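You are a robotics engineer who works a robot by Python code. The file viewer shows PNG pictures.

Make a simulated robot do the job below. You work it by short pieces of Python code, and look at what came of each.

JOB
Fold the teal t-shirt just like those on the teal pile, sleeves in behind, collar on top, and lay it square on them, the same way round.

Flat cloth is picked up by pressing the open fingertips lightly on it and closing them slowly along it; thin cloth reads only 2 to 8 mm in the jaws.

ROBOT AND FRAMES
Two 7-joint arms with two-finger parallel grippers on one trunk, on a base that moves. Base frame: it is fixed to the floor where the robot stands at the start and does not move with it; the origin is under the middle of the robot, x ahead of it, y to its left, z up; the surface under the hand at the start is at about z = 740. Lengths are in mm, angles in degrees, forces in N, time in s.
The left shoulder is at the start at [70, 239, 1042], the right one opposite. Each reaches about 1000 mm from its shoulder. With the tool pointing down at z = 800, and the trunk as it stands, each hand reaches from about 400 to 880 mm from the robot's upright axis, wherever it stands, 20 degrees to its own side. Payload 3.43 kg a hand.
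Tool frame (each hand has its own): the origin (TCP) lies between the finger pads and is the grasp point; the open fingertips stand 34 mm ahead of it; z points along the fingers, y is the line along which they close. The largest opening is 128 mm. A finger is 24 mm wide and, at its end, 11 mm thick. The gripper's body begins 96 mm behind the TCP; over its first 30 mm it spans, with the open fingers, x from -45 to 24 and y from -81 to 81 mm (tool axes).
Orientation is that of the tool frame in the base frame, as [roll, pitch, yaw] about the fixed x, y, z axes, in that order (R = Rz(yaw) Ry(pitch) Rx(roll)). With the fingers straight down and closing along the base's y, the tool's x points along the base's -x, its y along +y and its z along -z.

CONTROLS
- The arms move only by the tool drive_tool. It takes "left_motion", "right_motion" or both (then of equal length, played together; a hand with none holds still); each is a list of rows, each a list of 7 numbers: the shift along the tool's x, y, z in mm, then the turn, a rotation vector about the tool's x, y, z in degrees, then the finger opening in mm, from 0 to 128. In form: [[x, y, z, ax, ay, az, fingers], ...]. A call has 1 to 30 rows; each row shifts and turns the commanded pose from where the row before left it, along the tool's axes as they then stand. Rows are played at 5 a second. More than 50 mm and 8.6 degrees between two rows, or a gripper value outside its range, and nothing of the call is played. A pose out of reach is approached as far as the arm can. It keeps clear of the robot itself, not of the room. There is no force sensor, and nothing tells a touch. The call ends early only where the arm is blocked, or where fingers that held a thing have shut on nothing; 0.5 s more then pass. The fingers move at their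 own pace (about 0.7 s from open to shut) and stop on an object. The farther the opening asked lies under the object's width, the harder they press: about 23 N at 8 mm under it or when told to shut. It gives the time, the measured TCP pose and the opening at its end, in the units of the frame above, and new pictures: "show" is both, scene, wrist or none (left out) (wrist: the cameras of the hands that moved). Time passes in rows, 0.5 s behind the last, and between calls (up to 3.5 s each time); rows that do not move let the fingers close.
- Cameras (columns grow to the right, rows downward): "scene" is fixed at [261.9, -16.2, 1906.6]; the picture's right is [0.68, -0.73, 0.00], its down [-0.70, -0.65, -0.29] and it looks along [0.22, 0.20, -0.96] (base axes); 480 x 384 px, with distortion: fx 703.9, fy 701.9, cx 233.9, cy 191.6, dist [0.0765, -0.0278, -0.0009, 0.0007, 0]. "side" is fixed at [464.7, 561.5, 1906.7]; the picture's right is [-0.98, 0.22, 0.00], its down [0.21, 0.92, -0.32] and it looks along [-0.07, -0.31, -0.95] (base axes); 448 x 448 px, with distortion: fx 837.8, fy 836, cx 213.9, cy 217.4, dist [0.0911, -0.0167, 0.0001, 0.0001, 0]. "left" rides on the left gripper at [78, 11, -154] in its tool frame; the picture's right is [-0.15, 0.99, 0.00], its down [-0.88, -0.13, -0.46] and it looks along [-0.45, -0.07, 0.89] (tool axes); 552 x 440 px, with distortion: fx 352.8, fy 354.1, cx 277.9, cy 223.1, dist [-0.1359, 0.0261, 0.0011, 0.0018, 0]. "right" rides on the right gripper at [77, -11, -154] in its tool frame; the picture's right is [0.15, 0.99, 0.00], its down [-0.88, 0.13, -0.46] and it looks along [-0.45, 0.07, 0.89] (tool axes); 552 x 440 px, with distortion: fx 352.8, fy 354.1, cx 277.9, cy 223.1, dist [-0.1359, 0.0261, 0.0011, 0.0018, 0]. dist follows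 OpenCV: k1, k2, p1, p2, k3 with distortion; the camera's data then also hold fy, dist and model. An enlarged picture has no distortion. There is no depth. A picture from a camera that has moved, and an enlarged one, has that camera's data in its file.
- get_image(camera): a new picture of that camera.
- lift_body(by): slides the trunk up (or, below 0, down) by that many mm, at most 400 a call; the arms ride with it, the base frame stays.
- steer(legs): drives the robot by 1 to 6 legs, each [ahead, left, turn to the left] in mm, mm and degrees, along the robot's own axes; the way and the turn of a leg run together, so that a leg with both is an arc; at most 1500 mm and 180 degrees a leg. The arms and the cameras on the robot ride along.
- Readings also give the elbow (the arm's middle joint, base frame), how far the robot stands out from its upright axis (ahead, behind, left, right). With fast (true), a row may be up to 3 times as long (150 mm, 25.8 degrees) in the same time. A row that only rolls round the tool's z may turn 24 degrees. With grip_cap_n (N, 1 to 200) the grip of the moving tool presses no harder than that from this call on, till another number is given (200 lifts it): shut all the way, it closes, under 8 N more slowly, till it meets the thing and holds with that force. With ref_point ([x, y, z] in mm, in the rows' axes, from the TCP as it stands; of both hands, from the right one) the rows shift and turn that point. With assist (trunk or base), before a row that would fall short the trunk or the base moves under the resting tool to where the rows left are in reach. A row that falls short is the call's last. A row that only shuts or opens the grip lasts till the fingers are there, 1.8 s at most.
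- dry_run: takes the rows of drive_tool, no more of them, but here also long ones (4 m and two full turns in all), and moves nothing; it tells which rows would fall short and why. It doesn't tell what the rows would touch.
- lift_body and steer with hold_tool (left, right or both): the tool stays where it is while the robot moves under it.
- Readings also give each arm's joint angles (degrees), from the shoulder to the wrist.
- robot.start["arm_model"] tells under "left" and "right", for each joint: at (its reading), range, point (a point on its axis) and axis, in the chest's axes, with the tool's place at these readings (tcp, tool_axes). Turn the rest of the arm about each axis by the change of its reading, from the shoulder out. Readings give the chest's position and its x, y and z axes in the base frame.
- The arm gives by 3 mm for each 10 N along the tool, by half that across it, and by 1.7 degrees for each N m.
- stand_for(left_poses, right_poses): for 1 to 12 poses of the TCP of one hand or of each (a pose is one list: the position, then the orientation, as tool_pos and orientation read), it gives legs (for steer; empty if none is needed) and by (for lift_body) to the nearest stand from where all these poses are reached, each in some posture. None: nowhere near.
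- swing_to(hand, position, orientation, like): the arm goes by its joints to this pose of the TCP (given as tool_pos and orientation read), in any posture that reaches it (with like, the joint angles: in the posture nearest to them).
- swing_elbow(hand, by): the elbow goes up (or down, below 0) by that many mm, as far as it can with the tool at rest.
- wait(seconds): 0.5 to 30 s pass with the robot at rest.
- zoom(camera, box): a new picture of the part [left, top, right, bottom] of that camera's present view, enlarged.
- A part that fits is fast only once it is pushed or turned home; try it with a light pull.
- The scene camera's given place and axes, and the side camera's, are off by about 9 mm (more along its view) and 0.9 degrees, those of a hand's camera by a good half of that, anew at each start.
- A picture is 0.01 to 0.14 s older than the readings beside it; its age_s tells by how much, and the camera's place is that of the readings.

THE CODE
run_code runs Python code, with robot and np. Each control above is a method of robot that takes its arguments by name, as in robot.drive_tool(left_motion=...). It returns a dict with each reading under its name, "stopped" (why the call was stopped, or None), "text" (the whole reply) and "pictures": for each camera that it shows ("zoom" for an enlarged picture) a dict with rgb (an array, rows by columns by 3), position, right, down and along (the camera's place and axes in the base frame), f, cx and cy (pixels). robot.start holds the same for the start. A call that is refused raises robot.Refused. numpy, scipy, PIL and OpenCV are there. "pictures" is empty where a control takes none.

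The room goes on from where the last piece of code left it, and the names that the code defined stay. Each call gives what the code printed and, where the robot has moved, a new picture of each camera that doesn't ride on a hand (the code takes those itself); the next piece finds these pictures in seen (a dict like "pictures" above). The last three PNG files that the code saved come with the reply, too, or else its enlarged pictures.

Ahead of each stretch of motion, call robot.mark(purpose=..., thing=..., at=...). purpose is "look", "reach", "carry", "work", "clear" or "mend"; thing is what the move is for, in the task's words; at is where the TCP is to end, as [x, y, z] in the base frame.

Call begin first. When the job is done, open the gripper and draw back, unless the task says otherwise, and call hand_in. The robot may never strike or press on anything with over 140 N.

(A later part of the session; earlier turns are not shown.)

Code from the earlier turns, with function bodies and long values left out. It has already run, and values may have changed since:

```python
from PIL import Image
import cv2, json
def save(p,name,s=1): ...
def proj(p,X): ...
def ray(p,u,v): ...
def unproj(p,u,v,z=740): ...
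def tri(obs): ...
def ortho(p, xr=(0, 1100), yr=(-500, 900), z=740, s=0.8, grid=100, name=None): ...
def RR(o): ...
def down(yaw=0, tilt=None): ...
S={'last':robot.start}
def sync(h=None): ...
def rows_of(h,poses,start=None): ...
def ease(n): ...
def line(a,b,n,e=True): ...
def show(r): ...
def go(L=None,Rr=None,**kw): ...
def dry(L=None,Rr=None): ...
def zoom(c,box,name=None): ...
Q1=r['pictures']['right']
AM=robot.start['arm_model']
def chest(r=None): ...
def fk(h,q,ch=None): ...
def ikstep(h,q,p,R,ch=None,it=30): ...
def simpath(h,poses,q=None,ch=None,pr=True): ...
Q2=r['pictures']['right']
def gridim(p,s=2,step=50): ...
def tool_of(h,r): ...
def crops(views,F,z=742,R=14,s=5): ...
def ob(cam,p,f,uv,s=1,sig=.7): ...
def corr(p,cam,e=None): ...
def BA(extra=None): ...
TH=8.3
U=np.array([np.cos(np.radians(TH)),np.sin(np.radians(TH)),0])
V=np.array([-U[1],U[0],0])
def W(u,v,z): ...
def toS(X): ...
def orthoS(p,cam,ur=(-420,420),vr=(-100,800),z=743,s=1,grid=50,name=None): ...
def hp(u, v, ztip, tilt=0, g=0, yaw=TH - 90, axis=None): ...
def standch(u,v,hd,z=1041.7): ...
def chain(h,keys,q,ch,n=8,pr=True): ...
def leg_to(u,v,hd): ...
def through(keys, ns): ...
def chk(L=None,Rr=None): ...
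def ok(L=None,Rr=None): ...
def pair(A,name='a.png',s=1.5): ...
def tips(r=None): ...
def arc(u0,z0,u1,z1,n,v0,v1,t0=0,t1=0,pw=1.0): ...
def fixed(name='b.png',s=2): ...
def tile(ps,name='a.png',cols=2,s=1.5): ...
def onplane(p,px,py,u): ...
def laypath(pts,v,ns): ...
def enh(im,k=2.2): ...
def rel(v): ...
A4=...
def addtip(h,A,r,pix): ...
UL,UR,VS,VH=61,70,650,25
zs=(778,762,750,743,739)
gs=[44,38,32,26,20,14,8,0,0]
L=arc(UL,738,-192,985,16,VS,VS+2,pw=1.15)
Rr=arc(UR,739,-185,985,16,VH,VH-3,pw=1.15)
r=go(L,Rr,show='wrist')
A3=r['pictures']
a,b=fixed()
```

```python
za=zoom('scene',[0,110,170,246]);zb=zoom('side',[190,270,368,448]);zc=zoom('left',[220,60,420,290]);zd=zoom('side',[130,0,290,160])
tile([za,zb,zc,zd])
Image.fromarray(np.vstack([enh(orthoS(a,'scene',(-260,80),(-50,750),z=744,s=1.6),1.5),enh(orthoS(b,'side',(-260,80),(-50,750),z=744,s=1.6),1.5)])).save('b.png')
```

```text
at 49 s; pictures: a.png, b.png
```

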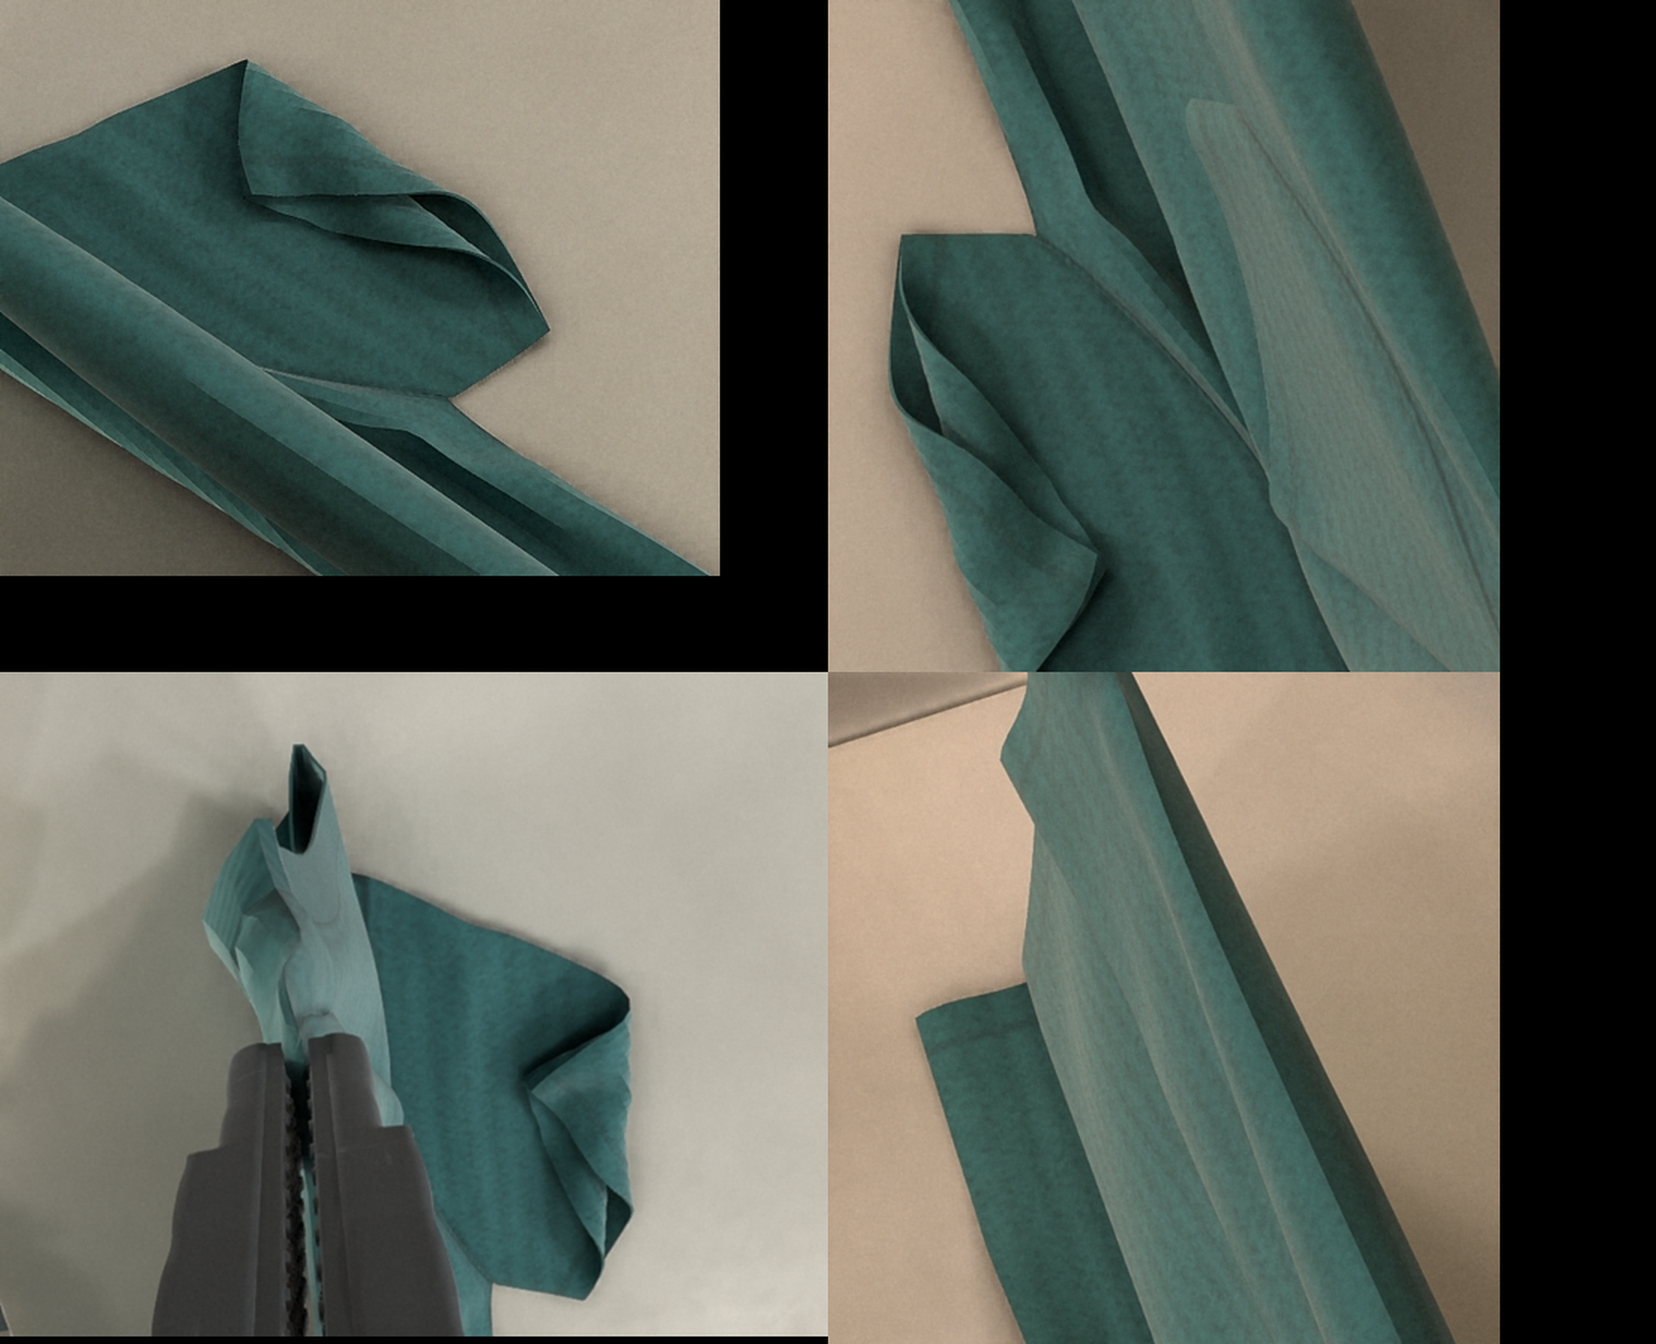

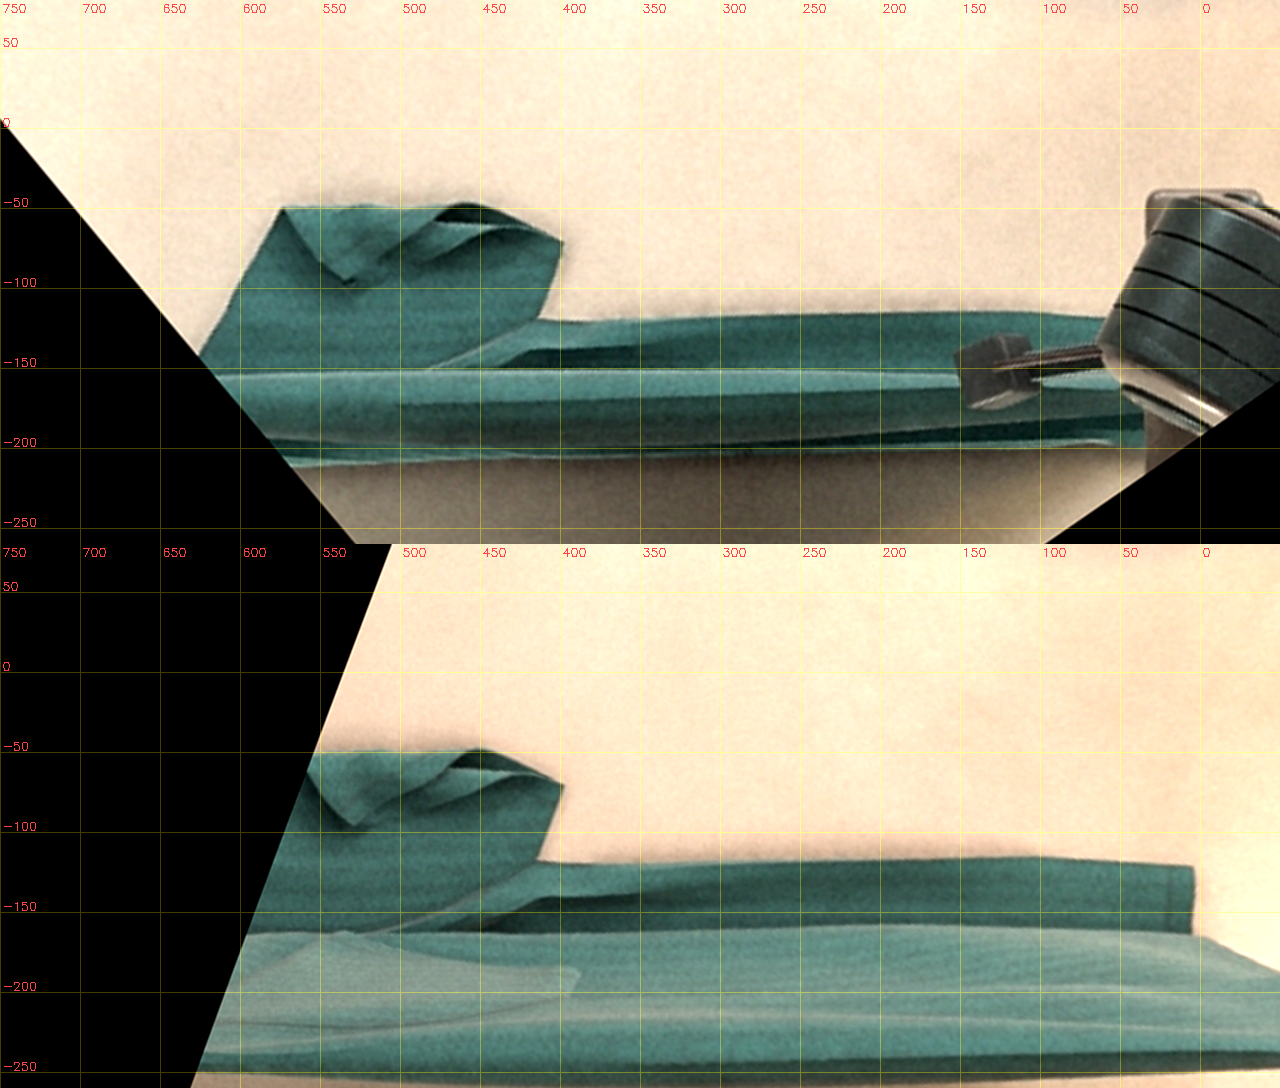

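```python
def pts2(u0,u1): 
    f=lambda s:u0+(u1-u0)*s
    return [(u0,985,0),(f(.17),958,0),(f(.36),916,2),(f(.55),868,5),(f(.74),819,8),(f(.92),772,11),(u1,752,12)]
ns=[2,2,3,3,3,3]
L=laypath(pts2(-192,60),VS+2,ns);Rr=laypath(pts2(-185,70),VH-3,ns)
chk(L,Rr)
if ok(L,Rr):
    robot.mark(purpose='work',thing='teal t-shirt, fold far side behind',at=list(map(float,Rr[-1][0])))
    r=go(L,Rr,show='wrist');A3=r['pictures'];pair(A3);tips()
    za=zoom('scene',[0,40,400,384]);zb=zoom('side',[0,20,420,448])
    Image.fromarray(np.vstack([enh(orthoS(za,'scene',(-260,140),(-50,750),z=750,s=1.6)),enh(orthoS(zb,'side',(-260,140),(-50,750),z=750,s=1.6))])).save('b.png')
```

```text
left 16 step 32.5 1.2 elbow v 790.0 924.0 q [ 101.   36. -117.   70.  110.  -95.  -61.] [ 135.   61. -111.  123.  118.  -84.  -31.]
right 16 step 32.8 1.2 elbow v -256.0 -116.0 q [ 101.   32. -118.   67.  -69.   83.  -61.] [ 135.   57. -112.  122.  -62.   92.  -30.]
every row is in reach
time 52.6; stopped None; left_tool_pos [517.8, 615.8, 786.7]; left_orientation [-168.2, 0.1, 98.1]; left_opening 3.4; right_tool_pos [618.2, -7.1, 786.5]; right_orientation [-168.3, -0.1, 98.1]; right_opening 4.7; 
left tip [ 59.8 652.2 753.4] cmd [ 60. 652. 752.] open 3.4 elbow [-185.  798. 1100.] [101.7, 36.8, -116.1, 72.4, 111.2, -84.8, -59.4]
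right tip [ 69.3  21.5 753.2] cmd [ 70.  22. 752.] open 4.7 elbow [-176. -123. 1103.] [101.7, 33.0, -117.3, 69.4, -66.9, 84.1, -59.6]
at 53 s; pictures: scene, side, a.png, b.png
```

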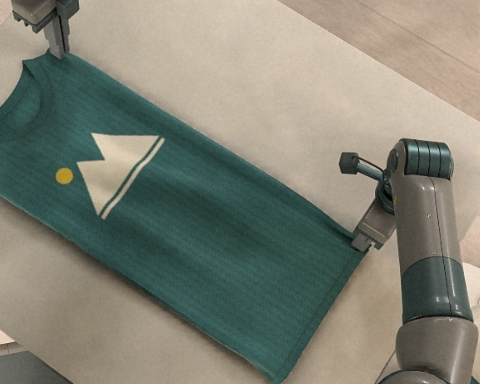

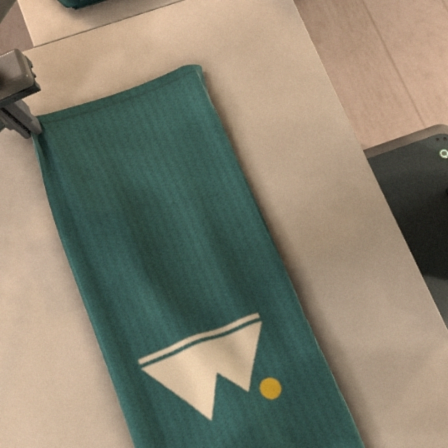

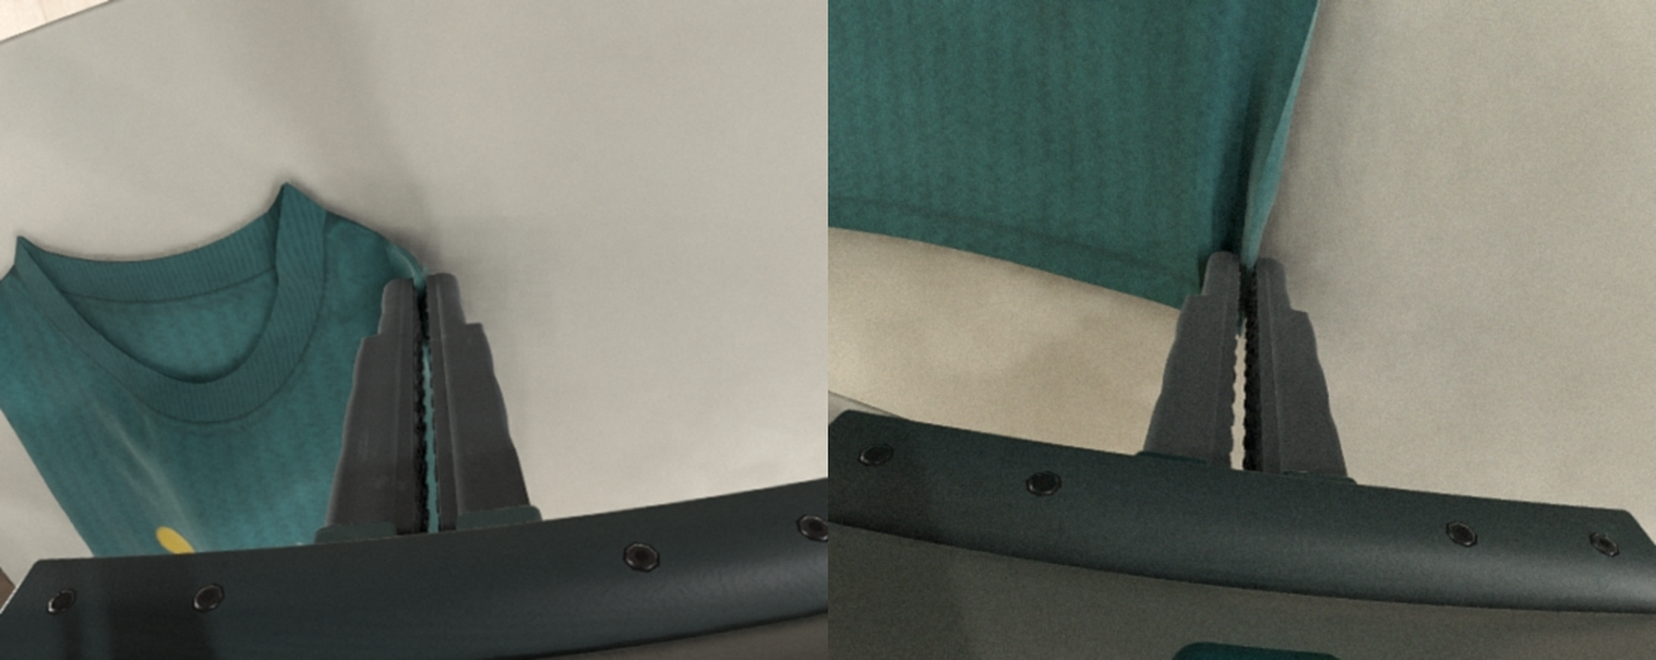

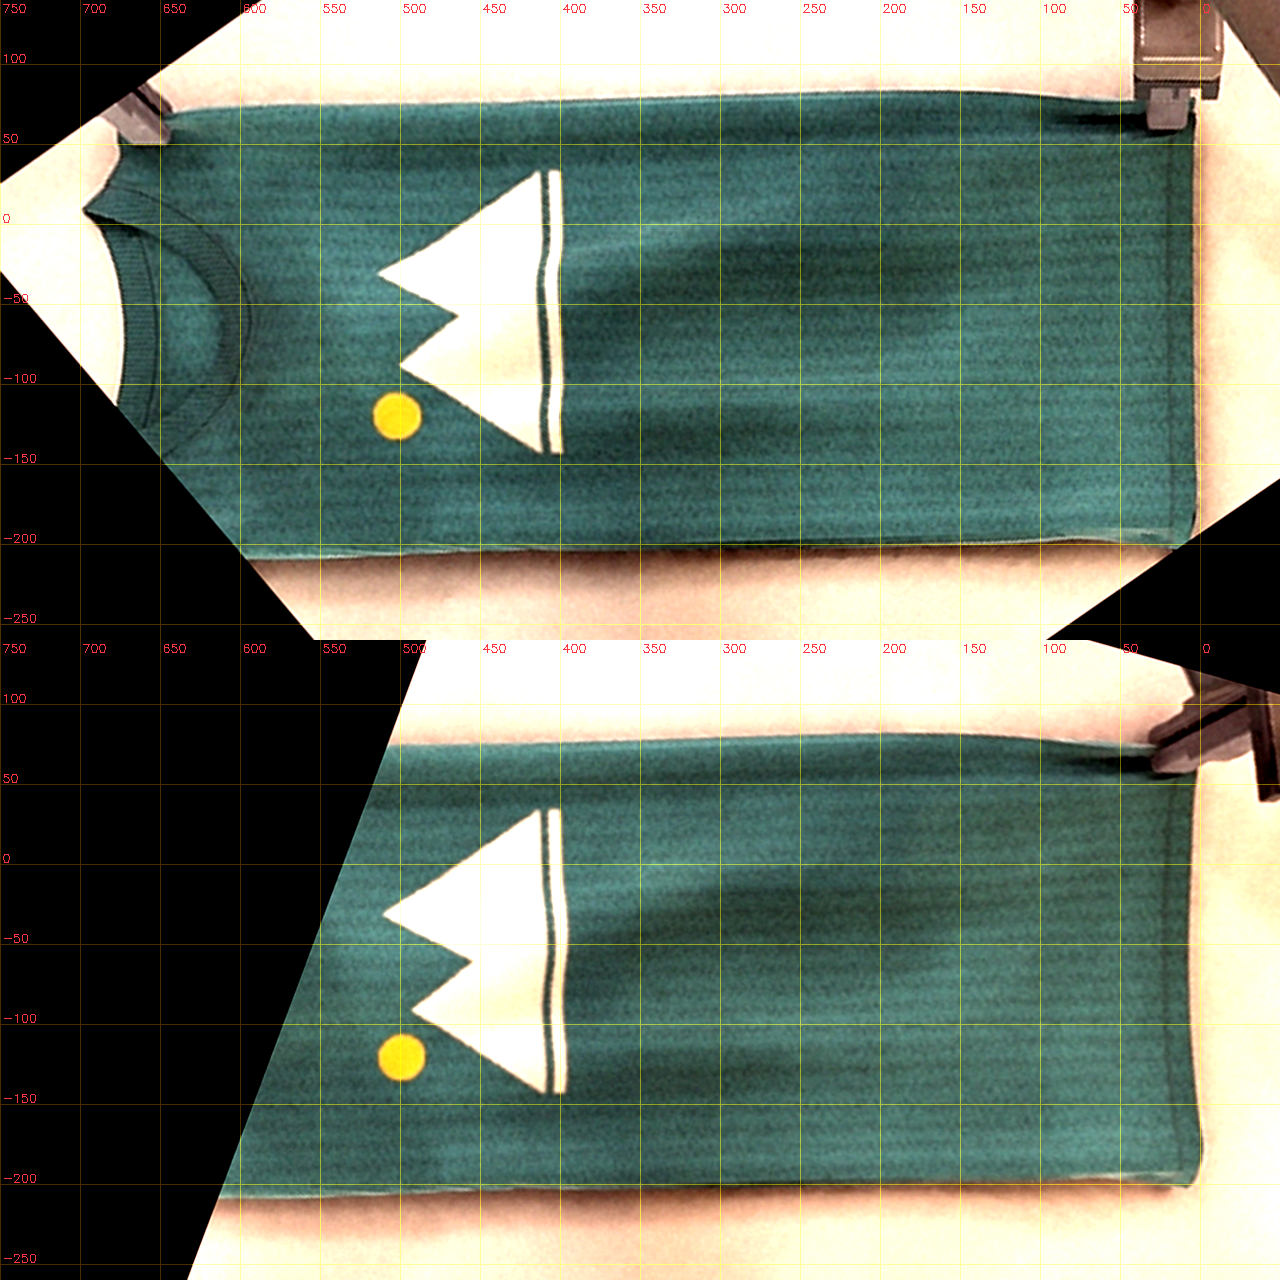

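```python
# lamp pole: intersect the two upright planes through it
def azim(p,px):
    o,d=ray(p,*px);return toS(o)[:2],np.array([d@U,d@V])
q1=corr(Q1,'right');q2=corr(Q2,'right')
(o1,d1),(o2,d2)=azim(q1,(180,275)),azim(q2,(500,240))
t=np.linalg.solve(np.array([d1,-d2]).T,o2-o1);pole=o1+t[0]*d1;print('pole',pole)
for px in [(435,131),(500,240),(540,315)]:
    o,d=ray(q2,*px);k=np.linalg.norm(pole-toS(o)[:2])/np.hypot(d[0],d[1]);print(px,toS(o+k*d).round())
(o1,d1),(o2,d2)=azim(q1,(20,95)),azim(q2,(291,310))
t=np.linalg.solve(np.array([d1,-d2]).T,o2-o1);print('wall end',o1+t[0]*d1)
(o1,d1),(o2,d2)=azim(q1,(20,106)),azim(q2,(325,310))
t=np.linalg.solve(np.array([d1,-d2]).T,o2-o1);print('brown post',o1+t[0]*d1)
print('wall',toS(unproj(q2,2,121,0)),toS(unproj(q2,105,123,0)))
print('elbow when blocked',toS([343,-525,1210]),toS([331,-548,1190]),toS([306,-570,1181]))
Image.fromarray(Q2['rgb'][200:360,440:552].astype(np.uint8)).resize((672,960),Image.LANCZOS).save('a.png')
```

```text
pole [ 237.77314204 -315.76973146]
(435, 131) [ 239. -315.  311.]
(500, 240) [ 238. -316.  717.]
(540, 315) [ 237. -317.  870.]
wall end [-111.09618997 -497.290737  ]
brown post [  14.64466247 -862.01774279]
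wall [-1280.95864337  -504.14887527     0.        ] [-826.65588481 -506.03523011    0.        ]
elbow when blocked [-270.903474   -451.37336419 1210.        ] [-286.0979761  -472.40018293 1190.        ] [-314.01195724 -490.56084526 1181.        ]
at 53 s; pictures: a.png
```

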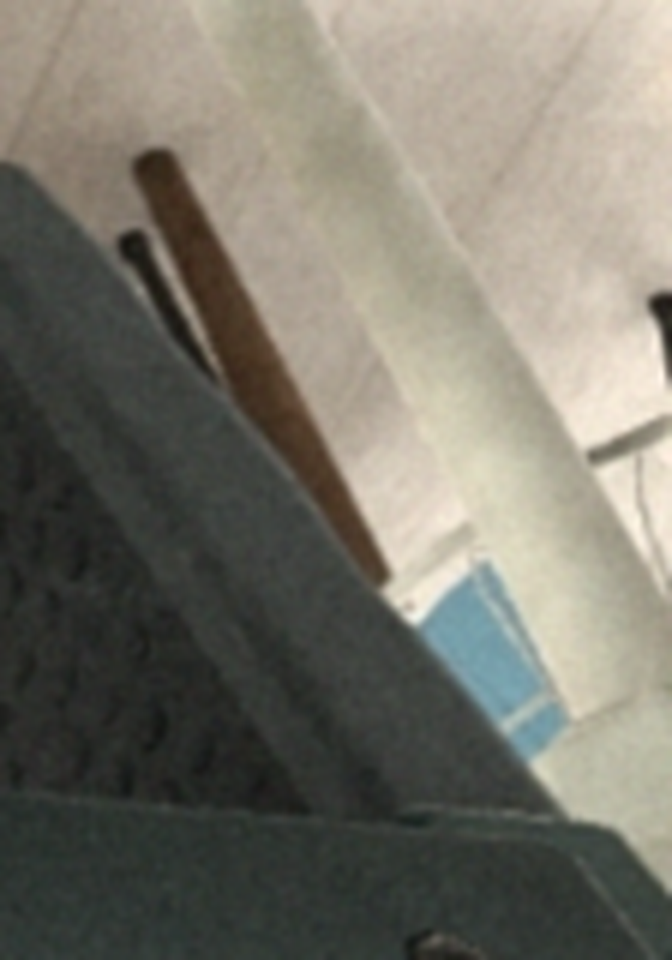

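```python
def jac(h,q,ch):
    m=AM[h];R=np.eye(3);t=np.zeros(3);pts=[];ax=[]
    for i in range(7):
        a=np.array(m['axis'][i]);a=a/np.linalg.norm(a);p=np.array(m['point'][i])
        pts.append(R@p+t);ax.append(R@a)
        th=np.radians(q[i]-m['at'][i]);K=np.array([[0,-a[2],a[1]],[a[2],0,-a[0]],[-a[1],a[0],0]])
        Ri=np.eye(3)+np.sin(th)*K+(1-np.cos(th))*K@K
        t=R@(p-Ri@p)+t;R=R@Ri
    c,C=ch;p=C@(R@np.array(m['tcp'])+t)+c;pts=np.array(pts)@C.T+c;ax=np.array(ax)@C.T
    return p,C@R@np.array(m['tool_axes']).T,pts,np.vstack([(np.cross(ax,p-pts)/300).T,ax.T])
def ikstep(h,q,p,R,ch=None,it=12):
    ch=ch or chest();q=np.array(q,float);Rm=R.as_matrix()
    for _ in range(it):
        p0,R0,_p,J=jac(h,q,ch);E=Rm@R0.T
        e=np.r_[(p-p0)/300,0.5*np.array([E[2,1]-E[1,2],E[0,2]-E[2,0],E[1,0]-E[0,1]])]
        if np.linalg.norm(e)<5e-4:break
        dq=J.T@np.linalg.solve(J@J.T+1e-4*np.eye(6),e);dq*=min(1,0.3/np.abs(dq).max());q=q+np.degrees(dq)
    return q
chA=chest()
QP={}
for h,u in (('left',-184),('right',61)):
    QP[h]=chain(h,[hp(u,338,810,0,yaw=TH),hp(u,338,740,0,yaw=TH)],S['last'][h+'_joint angles'],chA,n=12)
VL,VR=-299+122,-299-122
def layposes(v,u0=10,t0=-35,t1=-12):
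    return [hp(u0+(-352-u0)*s,v,1135+(788-1135)*s,t0+(t1-t0)*s) for s in np.linspace(0,1,6)]
def evalB(u,v,hd,dz,t0=-35,t1=-12,pr=False):
    out={};bad=0
    for h,uu,vv in (('left',-184,VL),('right',61,VR)):
        key=(h,dz)
        if key not in QL: QL[key]=chain(h,[hp(uu,338,1135-dz,0,yaw=TH)],QP[h],chA,n=4,pr=False)
        q=QL[key];ch=standch(u,v,TH+hd,1041+dz);ps=layposes(vv,t0=t0,t1=t1)
        q=chain(h,[ps[0]],q,ch,n=8,pr=False);o=simpath(h,ps,q,ch,False)
        Q=np.array([x[0] for x in o]);E=np.array([toS(x[1]) for x in o]);rg=np.array(AM[h]['range'],float);rg[3]=[20,141]
        err=max(np.linalg.norm(jac(h,x[0],ch)[0]-p[0]) for x,p in zip(o,ps))
        mg=min((Q-rg[:,0]).min(),(rg[:,1]-Q).min())-(100 if err>2 else 0)
        out[h]=(mg,E[:,1].min())
        if pr: print(h,Q.round(),E.round(),err)
    return min(out['left'][0],out['right'][0]),out['right'][1]
QL={};res=[]
import time,itertools;t=time.time()
for u,v,hd,dz in itertools.product([-620,-680,-740,-800],[-120,-60,0,60],[0,-15,-30,-45],[0,150,300]):
    m,e=evalB(u,v,hd,dz)
    if m>0: res.append((round(e),round(m),u,v,hd,dz))
    if time.time()-t>50: print('cut',u);break
print(sorted(res,reverse=True)[:25])
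```

```text
left [-184.  338.  844.] [ 122.   12. -119.  124.  108.  -57.   98.] elb [-173.  627. 1256.] err 0.0
left [-184.  338.  774.] [ 116.    9. -125.  124.   98.  -52.  104.] elb [-150.  605. 1215.] err 0.0
right [ 61. 338. 844.] [ 102.    8. -105.   73.  -75.   82. -118.] elb [-123.   57. 1121.] err 0.0
right [ 61. 338. 774.] [  97.    7. -107.   73.  -79.   77. -117.] elb [-117.   60. 1082.] err 0.0
[(-523, 3, -740, 60, -45, 300), (-540, 11, -800, 60, -30, 300), (-546, 7, -680, 60, -45, 300), (-560, 9, -680, 60, -45, 150), (-564, 8, -620, 60, -45, 300), (-565, 13, -740, 60, -30, 300), (-565, 5, -620, 60, -45, 0), (-566, 4, -740, 0, -45, 300), (-571, 10, -800, 60, -15, 300), (-576, 7, -620, 60, -45, 150), (-580, 3, -740, 0, -45, 150), (-581, 12, -800, 0, -30, 300), (-583, 22, -740, 60, -30, 150), (-584, 13, -680, 60, -30, 300), (-590, 6, -740, 60, -15, 300), (-592, 4, -680, 0, -45, 300), (-593, 16, -800, 60, -15, 150), (-594, 14, -680, 60, -30, 0), (-596, 8, -620, 60, -30, 300), (-596, 6, -800, 60, -15, 0), (-599, 19, -680, 60, -30, 150), (-601, 10, -800, 0, -30, 150), (-601, 6, -620, 60, -30, 0), (-602, 0, -740, -60, -45, 300), (-603, 1, -680, 60, -15, 300)]
at 53 s; pictures: none, as the robot has not moved
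```

```python
def nullscan(h,q,pose,ch,step=8,n=40):
    out=[np.array(q)]
    for sg in (1,-1):
        qq=np.array(q);prev=None
        for i in range(n):
            J=jac(h,qq,ch)[3];nv=np.linalg.svd(J)[2][-1]
            if prev is None: nv=nv*sg*np.sign(nv[2] or 1)
            elif nv@prev<0: nv=-nv
            prev=nv;qq=ikstep(h,qq+nv*step,pose[0],pose[1],ch)
            if margin(h,qq)<-3: break
            out.append(qq)
    return out
def margin(h,Q):
    rg=np.array(AM[h]['range'],float);rg[3]=[20,141];Q=np.asarray(Q);return min((Q-rg[:,0]).min(),(rg[:,1]-Q).min())
def evalB2(u,v,hd,dz,t0=-35,t1=-15,pr=False):
    ch=standch(u,v,TH+hd,1041+dz);best=None
    for h,uu,vv in (('left',-184,VL),('right',61,VR)):
        key=(h,dz)
        if key not in QL: QL[key]=chain(h,[hp(uu,338,1135-dz,0,yaw=TH)],QP[h],chA,n=4,pr=False)
        ps=layposes(vv,t0=t0,t1=t1);q=chain(h,[ps[0]],QL[key],ch,n=8,pr=False)
        if np.linalg.norm(jac(h,q,ch)[0]-ps[0][0])>2 or margin(h,q)<0: return None
        for q0 in ([q] if h=='left' else nullscan(h,q,ps[0],ch,step=15,n=14)):
            o=simpath(h,ps,q0,ch,False);Q=np.array([x[0] for x in o]);E=np.array([toS(x[1]) for x in o]);m=margin(h,Q)
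            if h=='left':
                if pr: print('left',Q.round(),E.round())
                if m<3: return None
            elif m>5 and (best is None or E[:,1].min()>best[0]): best=(E[:,1].min(),m,Q,E)
    if pr and best: print('right',best[2].round(),best[3].round())
    return best
res=[];t=time.time()
for u,v,hd,dz in itertools.product([-640,-700,-760,-820],[-120,-60,0,60],[0,-15,-30,-45],[150,250,350]):
    b=evalB2(u,v,hd,dz)
    if b: res.append((round(b[0]),round(b[1]),u,v,hd,dz,int(b[2][-1][2])))
    if time.time()-t>80: print('cut',u);break
print(sorted(res,reverse=True)[:40])
```

```text
[(-356, 5, -700, 60, -45, 250, -26), (-360, 6, -700, 60, -30, 350, -13), (-370, 9, -760, 60, -30, 350, -21), (-377, 5, -820, 60, -15, 250, -1), (-388, 12, -640, 60, -30, 350, -14), (-388, 7, -640, 60, -45, 250, -28), (-392, 10, -760, 60, -30, 250, -20), (-397, 11, -760, 60, -15, 350, -6), (-409, 13, -820, 60, -15, 350, -15), (-411, 7, -760, 0, -30, 350, -27), (-415, 6, -760, 60, -15, 250, -3), (-417, 7, -700, 0, -15, 350, -4), (-418, 8, -820, 0, -30, 350, -33), (-423, 8, -640, 0, -30, 350, -21), (-426, 9, -700, 60, -30, 250, -22), (-434, 9, -760, 0, -30, 250, -26), (-436, 9, -760, 0, -15, 350, -12), (-442, 6, -820, 0, -30, 250, -32), (-443, 10, -700, 0, -30, 350, -30), (-445, 7, -700, 0, -45, 250, -43), (-452, 11, -820, 0, -15, 350, -21), (-455, 7, -640, 60, -30, 250, -22), (-460, 6, -820, -60, -30, 350, -39), (-462, 9, -700, 60, -45, 150, -44), (-468, 7, -700, 0, -30, 250, -28), (-474, 11, -820, 0, -15, 250, -18), (-474, 7, -760, -60, -30, 250, -33), (-481, 6, -700, -60, -30, 350, -36), (-487, 10, -820, -60, -30, 250, -38), (-490, 10, -640, 60, -45, 150, -46), (-492, 7, -820, -60, -15, 350, -26), (-493, 7, -820, 60, -15, 150, -19), (-495, 8, -820, 0, 0, 250, 1), (-498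, 6, -760, -60, 0, 350, -2), (-501, 10, -760, -60, -30, 350, -44), (-501, 6, -700, -60, -15, 350, -20), (-503, 12, -760, 60, -30, 150, -39), (-506, 7, -640, -60, -30, 350, -38), (-511, 10, -760, 0, -15, 250, -20), (-512, 5, -760, -120, -30, 250, -40)]
at 53 s; pictures: none, as the robot has not moved
```

```python
res=[];t=time.time()
for u,v,hd,dz in itertools.product([-620,-660,-700,-740,-780],[60,100,140],[-15,-25,-35],[250,320,390]):
    b=evalB2(u,v,hd,dz,t0=-38,t1=-20)
    if b: res.append((round(b[0]),round(b[1]),u,v,hd,dz,int(b[2][-1][2])))
    if time.time()-t>80: print('cut',u);break
print(sorted(res,reverse=True)[:40])
evalB2(-700,100,-25,320,t0=-38,t1=-20,pr=True);
```

```text
[(-292, 8, -740, 140, -35, 390, -12), (-293, 5, -700, 140, -35, 320, -4), (-306, 6, -700, 140, -35, 250, -3), (-307, 10, -740, 140, -35, 320, -13), (-311, 13, -700, 140, -35, 390, -16), (-311, 10, -660, 140, -35, 320, -6), (-313, 11, -780, 140, -25, 390, -9), (-320, 5, -700, 100, -35, 320, -9), (-321, 11, -740, 140, -35, 250, -12), (-321, 8, -740, 100, -35, 390, -17), (-325, 8, -660, 140, -35, 250, -4), (-326, 8, -740, 140, -25, 250, 1), (-326, 6, -740, 100, -25, 390, -5), (-329, 12, -780, 140, -25, 320, -9), (-333, 7, -700, 100, -35, 250, -8), (-337, 10, -740, 100, -35, 320, -17), (-338, 9, -660, 100, -35, 320, -10), (-340, 12, -700, 100, -35, 390, -20), (-341, 8, -740, 100, -25, 320, -4), (-344, 13, -780, 140, -25, 250, -7), (-344, 11, -780, 100, -25, 390, -14), (-352, 11, -740, 100, -35, 250, -16), (-352, 5, -740, 60, -25, 390, -9), (-352, 5, -780, 100, -35, 320, -25), (-353, 7, -660, 100, -35, 250, -8), (-354, 9, -740, 100, -25, 250, -3), (-356, 7, -780, 60, -35, 250, -18), (-360, 7, -700, 60, -35, 250, -12), (-361, 12, -780, 100, -25, 320, -13), (-364, 8, -660, 60, -35, 320, -14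), (-366, 9, -740, 60, -35, 320, -22), (-368, 7, -740, 60, -25, 320, -9), (-372, 6, -620, 100, -35, 250, -7), (-373, 10, -780, 60, -25, 390, -18), (-376, 13, -780, 100, -25, 250, -12), (-376, 9, -700, 100, -25, 250, -3), (-380, 6, -660, 60, -35, 250, -13), (-381, 12, -620, 60, -35, 320, -14), (-381, 11, -740, 60, -35, 250, -21), (-382, 8, -740, 60, -25, 250, -7)]
left [[ 115.    2. -131.   88.   80.  -64.   24.]
 [ 111.   -1. -132.   95.   77.  -64.   35.]
 [ 106.   -5. -133.   99.   74.  -64.   46.]
 [  99.  -10. -134.  101.   70.  -64.   55.]
 [  91.  -15. -135.   99.   67.  -65.   61.]
 [  81.  -20. -138.   94.   64.  -64.   66.]] [[-179.  110. 1526.]
 [-181.   85. 1500.]
 [-187.   54. 1460.]
 [-200.   21. 1408.]
 [-223.   -8. 1347.]
 [-256.  -29. 1280.]]
at 53 s; pictures: none, as the robot has not moved
```

```python
def printpts(p):
    im=np.asarray(p['rgb']).astype(float)
    r_,g_,b_=im[...,0],im[...,1],im[...,2]
    teal=((g_>r_*1.15)).astype(np.uint8)
    n,lab,st,cen=cv2.connectedComponentsWithStats(1-teal)
    out={}
    H,Wd=teal.shape
    for i in range(1,n):
        x,y,w,h,ar=st[i]
        if x==0 or y==0 or x+w==Wd or y+h==H or ar<60: continue
        m=lab==i;c=im[m].mean(0)
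        if c[2]<c[0]*.45: out['sun']=cen[i]
        elif ar>out.get('ar',0) and c[0]>120:
            out['ar']=ar;cs=cv2.findContours(m.astype(np.uint8),cv2.RETR_EXTERNAL,cv2.CHAIN_APPROX_NONE)[0][0]
            out['poly']=cv2.approxPolyDP(cs,6,True)[:,0]
    return out
za=zoom('scene',[40,110,190,230]);zb=zoom('side',[125,290,295,448])
pa,pb=printpts(za),printpts(zb);ca,cb=corr(za,'scene'),corr(zb,'side')
print('sun',toS(tri([(ca,*pa['sun']),(cb,*pb['sun'])])[0]).round(1))
for x in pa['poly']:
    k=np.argmin([np.linalg.norm(unproj(ca,*x,760)-unproj(cb,*y,760)) for y in pb['poly']])
    X,e=tri([(ca,*x),(cb,*pb['poly'][k])]);print(toS(X).round(1),np.round(e,1))
tile([za,zb,zoom('left',[0,100,300,370]),zoom('scene',[180,200,380,384])])
```

```text
sun [-120.8  499.6  754. ]
[ 33.3 414.2 747.3] [0.2 0.2]
[-32.1 510.9 753.4] [0.3 0.3]
[-60.6 458.  765. ] [0.1 0.1]
[-91.9 493.5 762.6] [0.1 0.1]
[-143.6  411.   752.4] [0.1 0.1]
at 53 s; pictures: a.png
```

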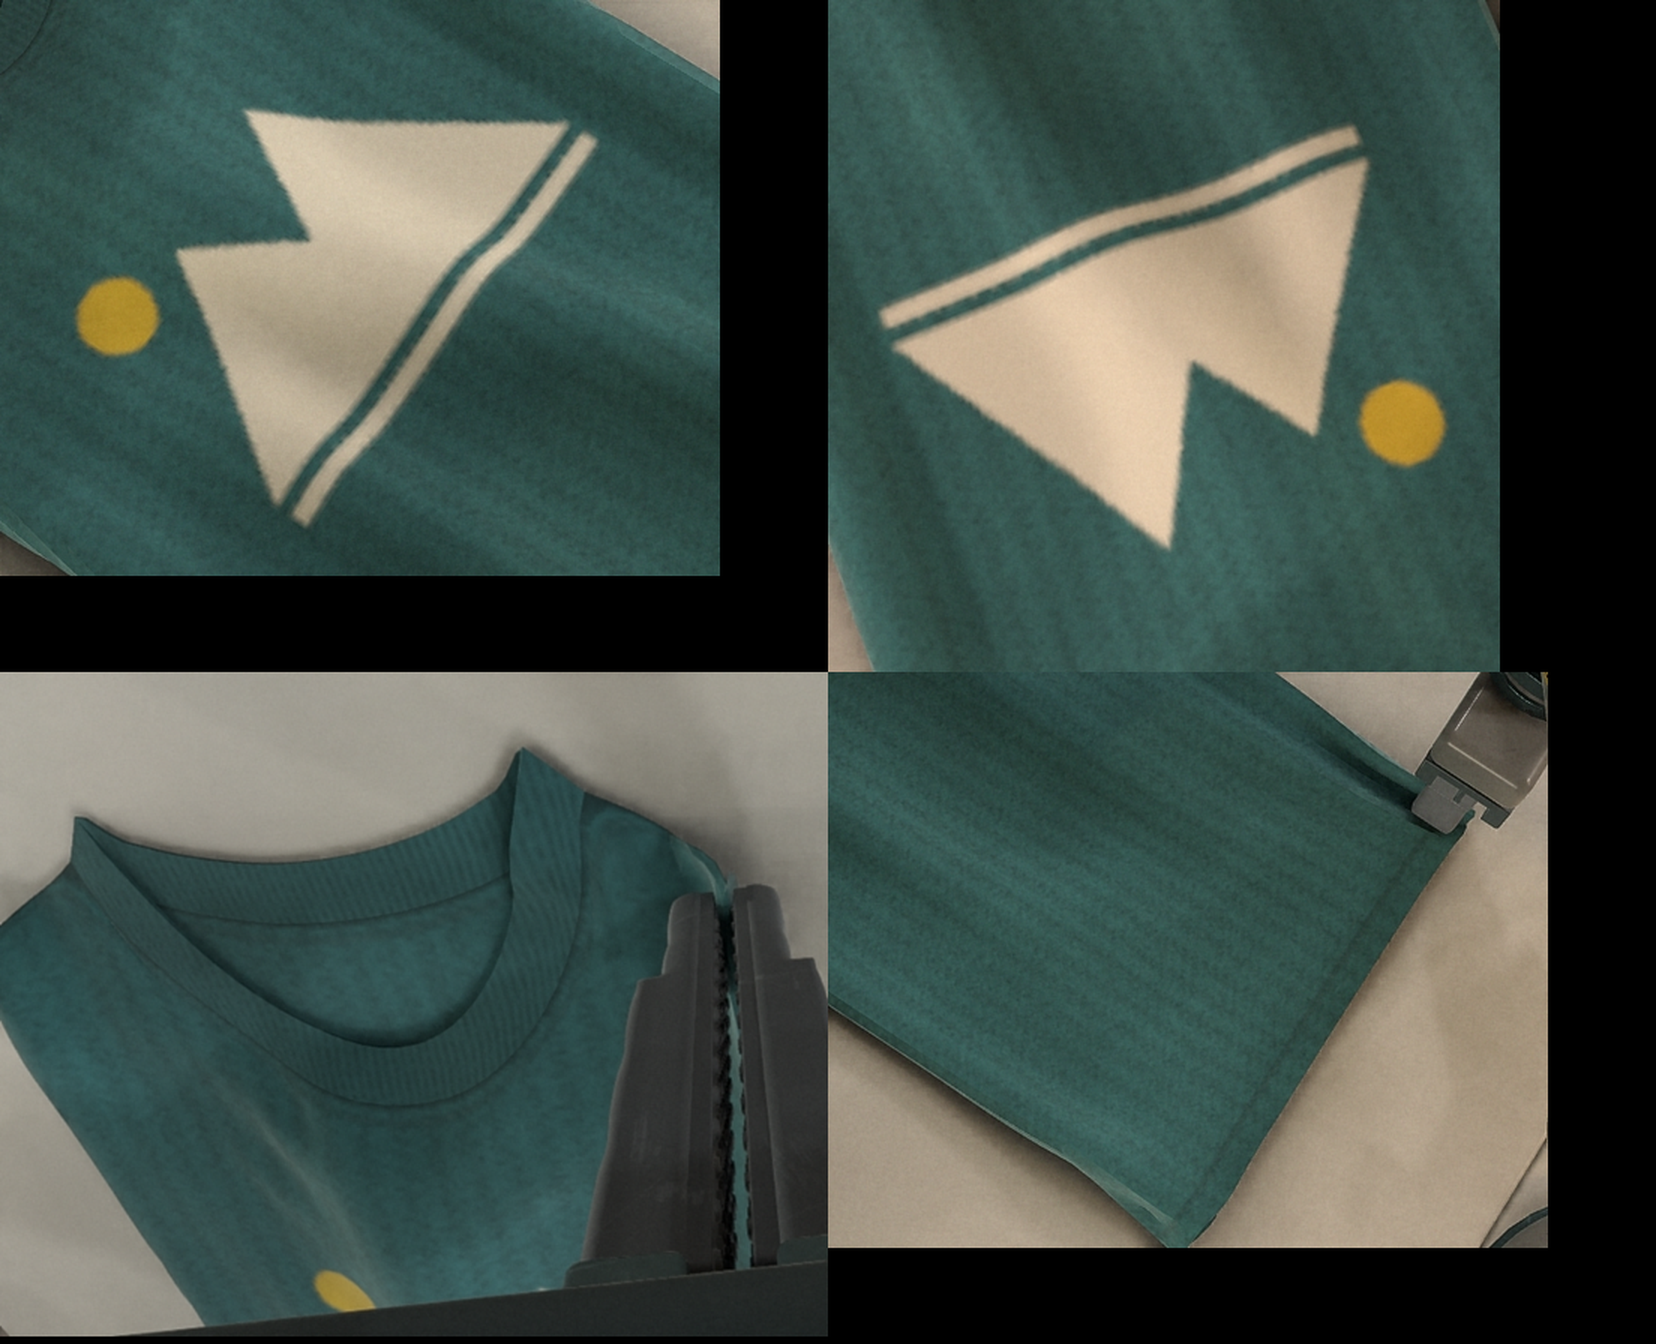

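```python
VM=336;UN,UF=-182,58
def rel2(u,v):
    return [hp(u+1,v,752,12,g=18),hp(u+4,v,755,12,g=30),hp(u+8,v,768,11,g=38),hp(u+11,v,792,8,g=44)]
L=rel2(60,VS+2);Rr=rel2(70,VH-3)
L2=through([L[-1],hp(45,622,826,4,g=50,yaw=TH-76),hp(-150,378,826,0,g=62,yaw=TH-13),hp(UN,VM,790,g=64,yaw=TH)],[2,9,3])
R2=through([Rr[-1],hp(78,55,826,4,g=50,yaw=TH-76),hp(61,295,826,0,g=62,yaw=TH-13),hp(UF,VM,790,g=64,yaw=TH)],[2,9,3])
chk(L+L2,Rr+R2)
```

```text
left 18 step 40.6 7.6 elbow v 620.0 815.0 q [ 101.   11. -120.   70.  105.  -86.  -61.] [ 122.   40. -115.  124.  112.  -56.  100.]
right 18 step 30.9 7.6 elbow v -128.0 54.0 q [ 101.    8. -117.   66.  -76.   80. -117.] [ 108.   34. -105.   81.  -66.   85.  -59.]
at 53 s; pictures: none, as the robot has not moved
```

```python
if ok(L+L2,Rr+R2):
    robot.mark(purpose='clear',thing='teal t-shirt, far fold',at=list(map(float,Rr[-1][0])))
    r=go(L,Rr)
    robot.mark(purpose='reach',thing='teal t-shirt, half-length fold line',at=list(map(float,R2[-1][0])))
    r=go(L2,R2,show='wrist');A4=r['pictures'];pair(A4);tips();a,b=fixed('c.png')
    Image.fromarray(np.hstack([orthoS(A4['left'],'left',(-290,130),(130,550),z=750,s=2),orthoS(A4['right'],'right',(-290,130),(130,550),z=750,s=2)])).save('b.png')
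```

```text
every row is in reach
time 54.3; stopped None; left_tool_pos [526.5, 617.1, 827.0]; left_orientation [-171.9, -0.1, 98.1]; left_opening 44.3; right_tool_pos [627.5, -5.6, 826.4]; right_orientation [-172.1, -0.3, 98.1]; right_opening 43.7; 
time 57.7; stopped None; left_tool_pos [316.2, 267.0, 824.9]; left_orientation [-180.0, -0.1, -171.7]; left_opening 62.6; right_tool_pos [554.4, 301.2, 825.8]; right_orientation [-179.9, -0.1, -171.6]; right_opening 62.6; 
left tip [-183.2  336.2  790.9] cmd [-182.  336.  790.] open 62.6 elbow [-171.  616. 1252.] [121.9, 10.6, -121.0, 124.1, 106.4, -54.3, 99.8]
right tip [ 57.5 335.6 791.8] cmd [ 58. 336. 790.] open 62.6 elbow [-124.   53. 1117.] [101.3, 8.7, -105.6, 75.3, -75.6, 79.8, -116.6]
at 58 s; pictures: scene, side, a.png, c.png, b.png
```

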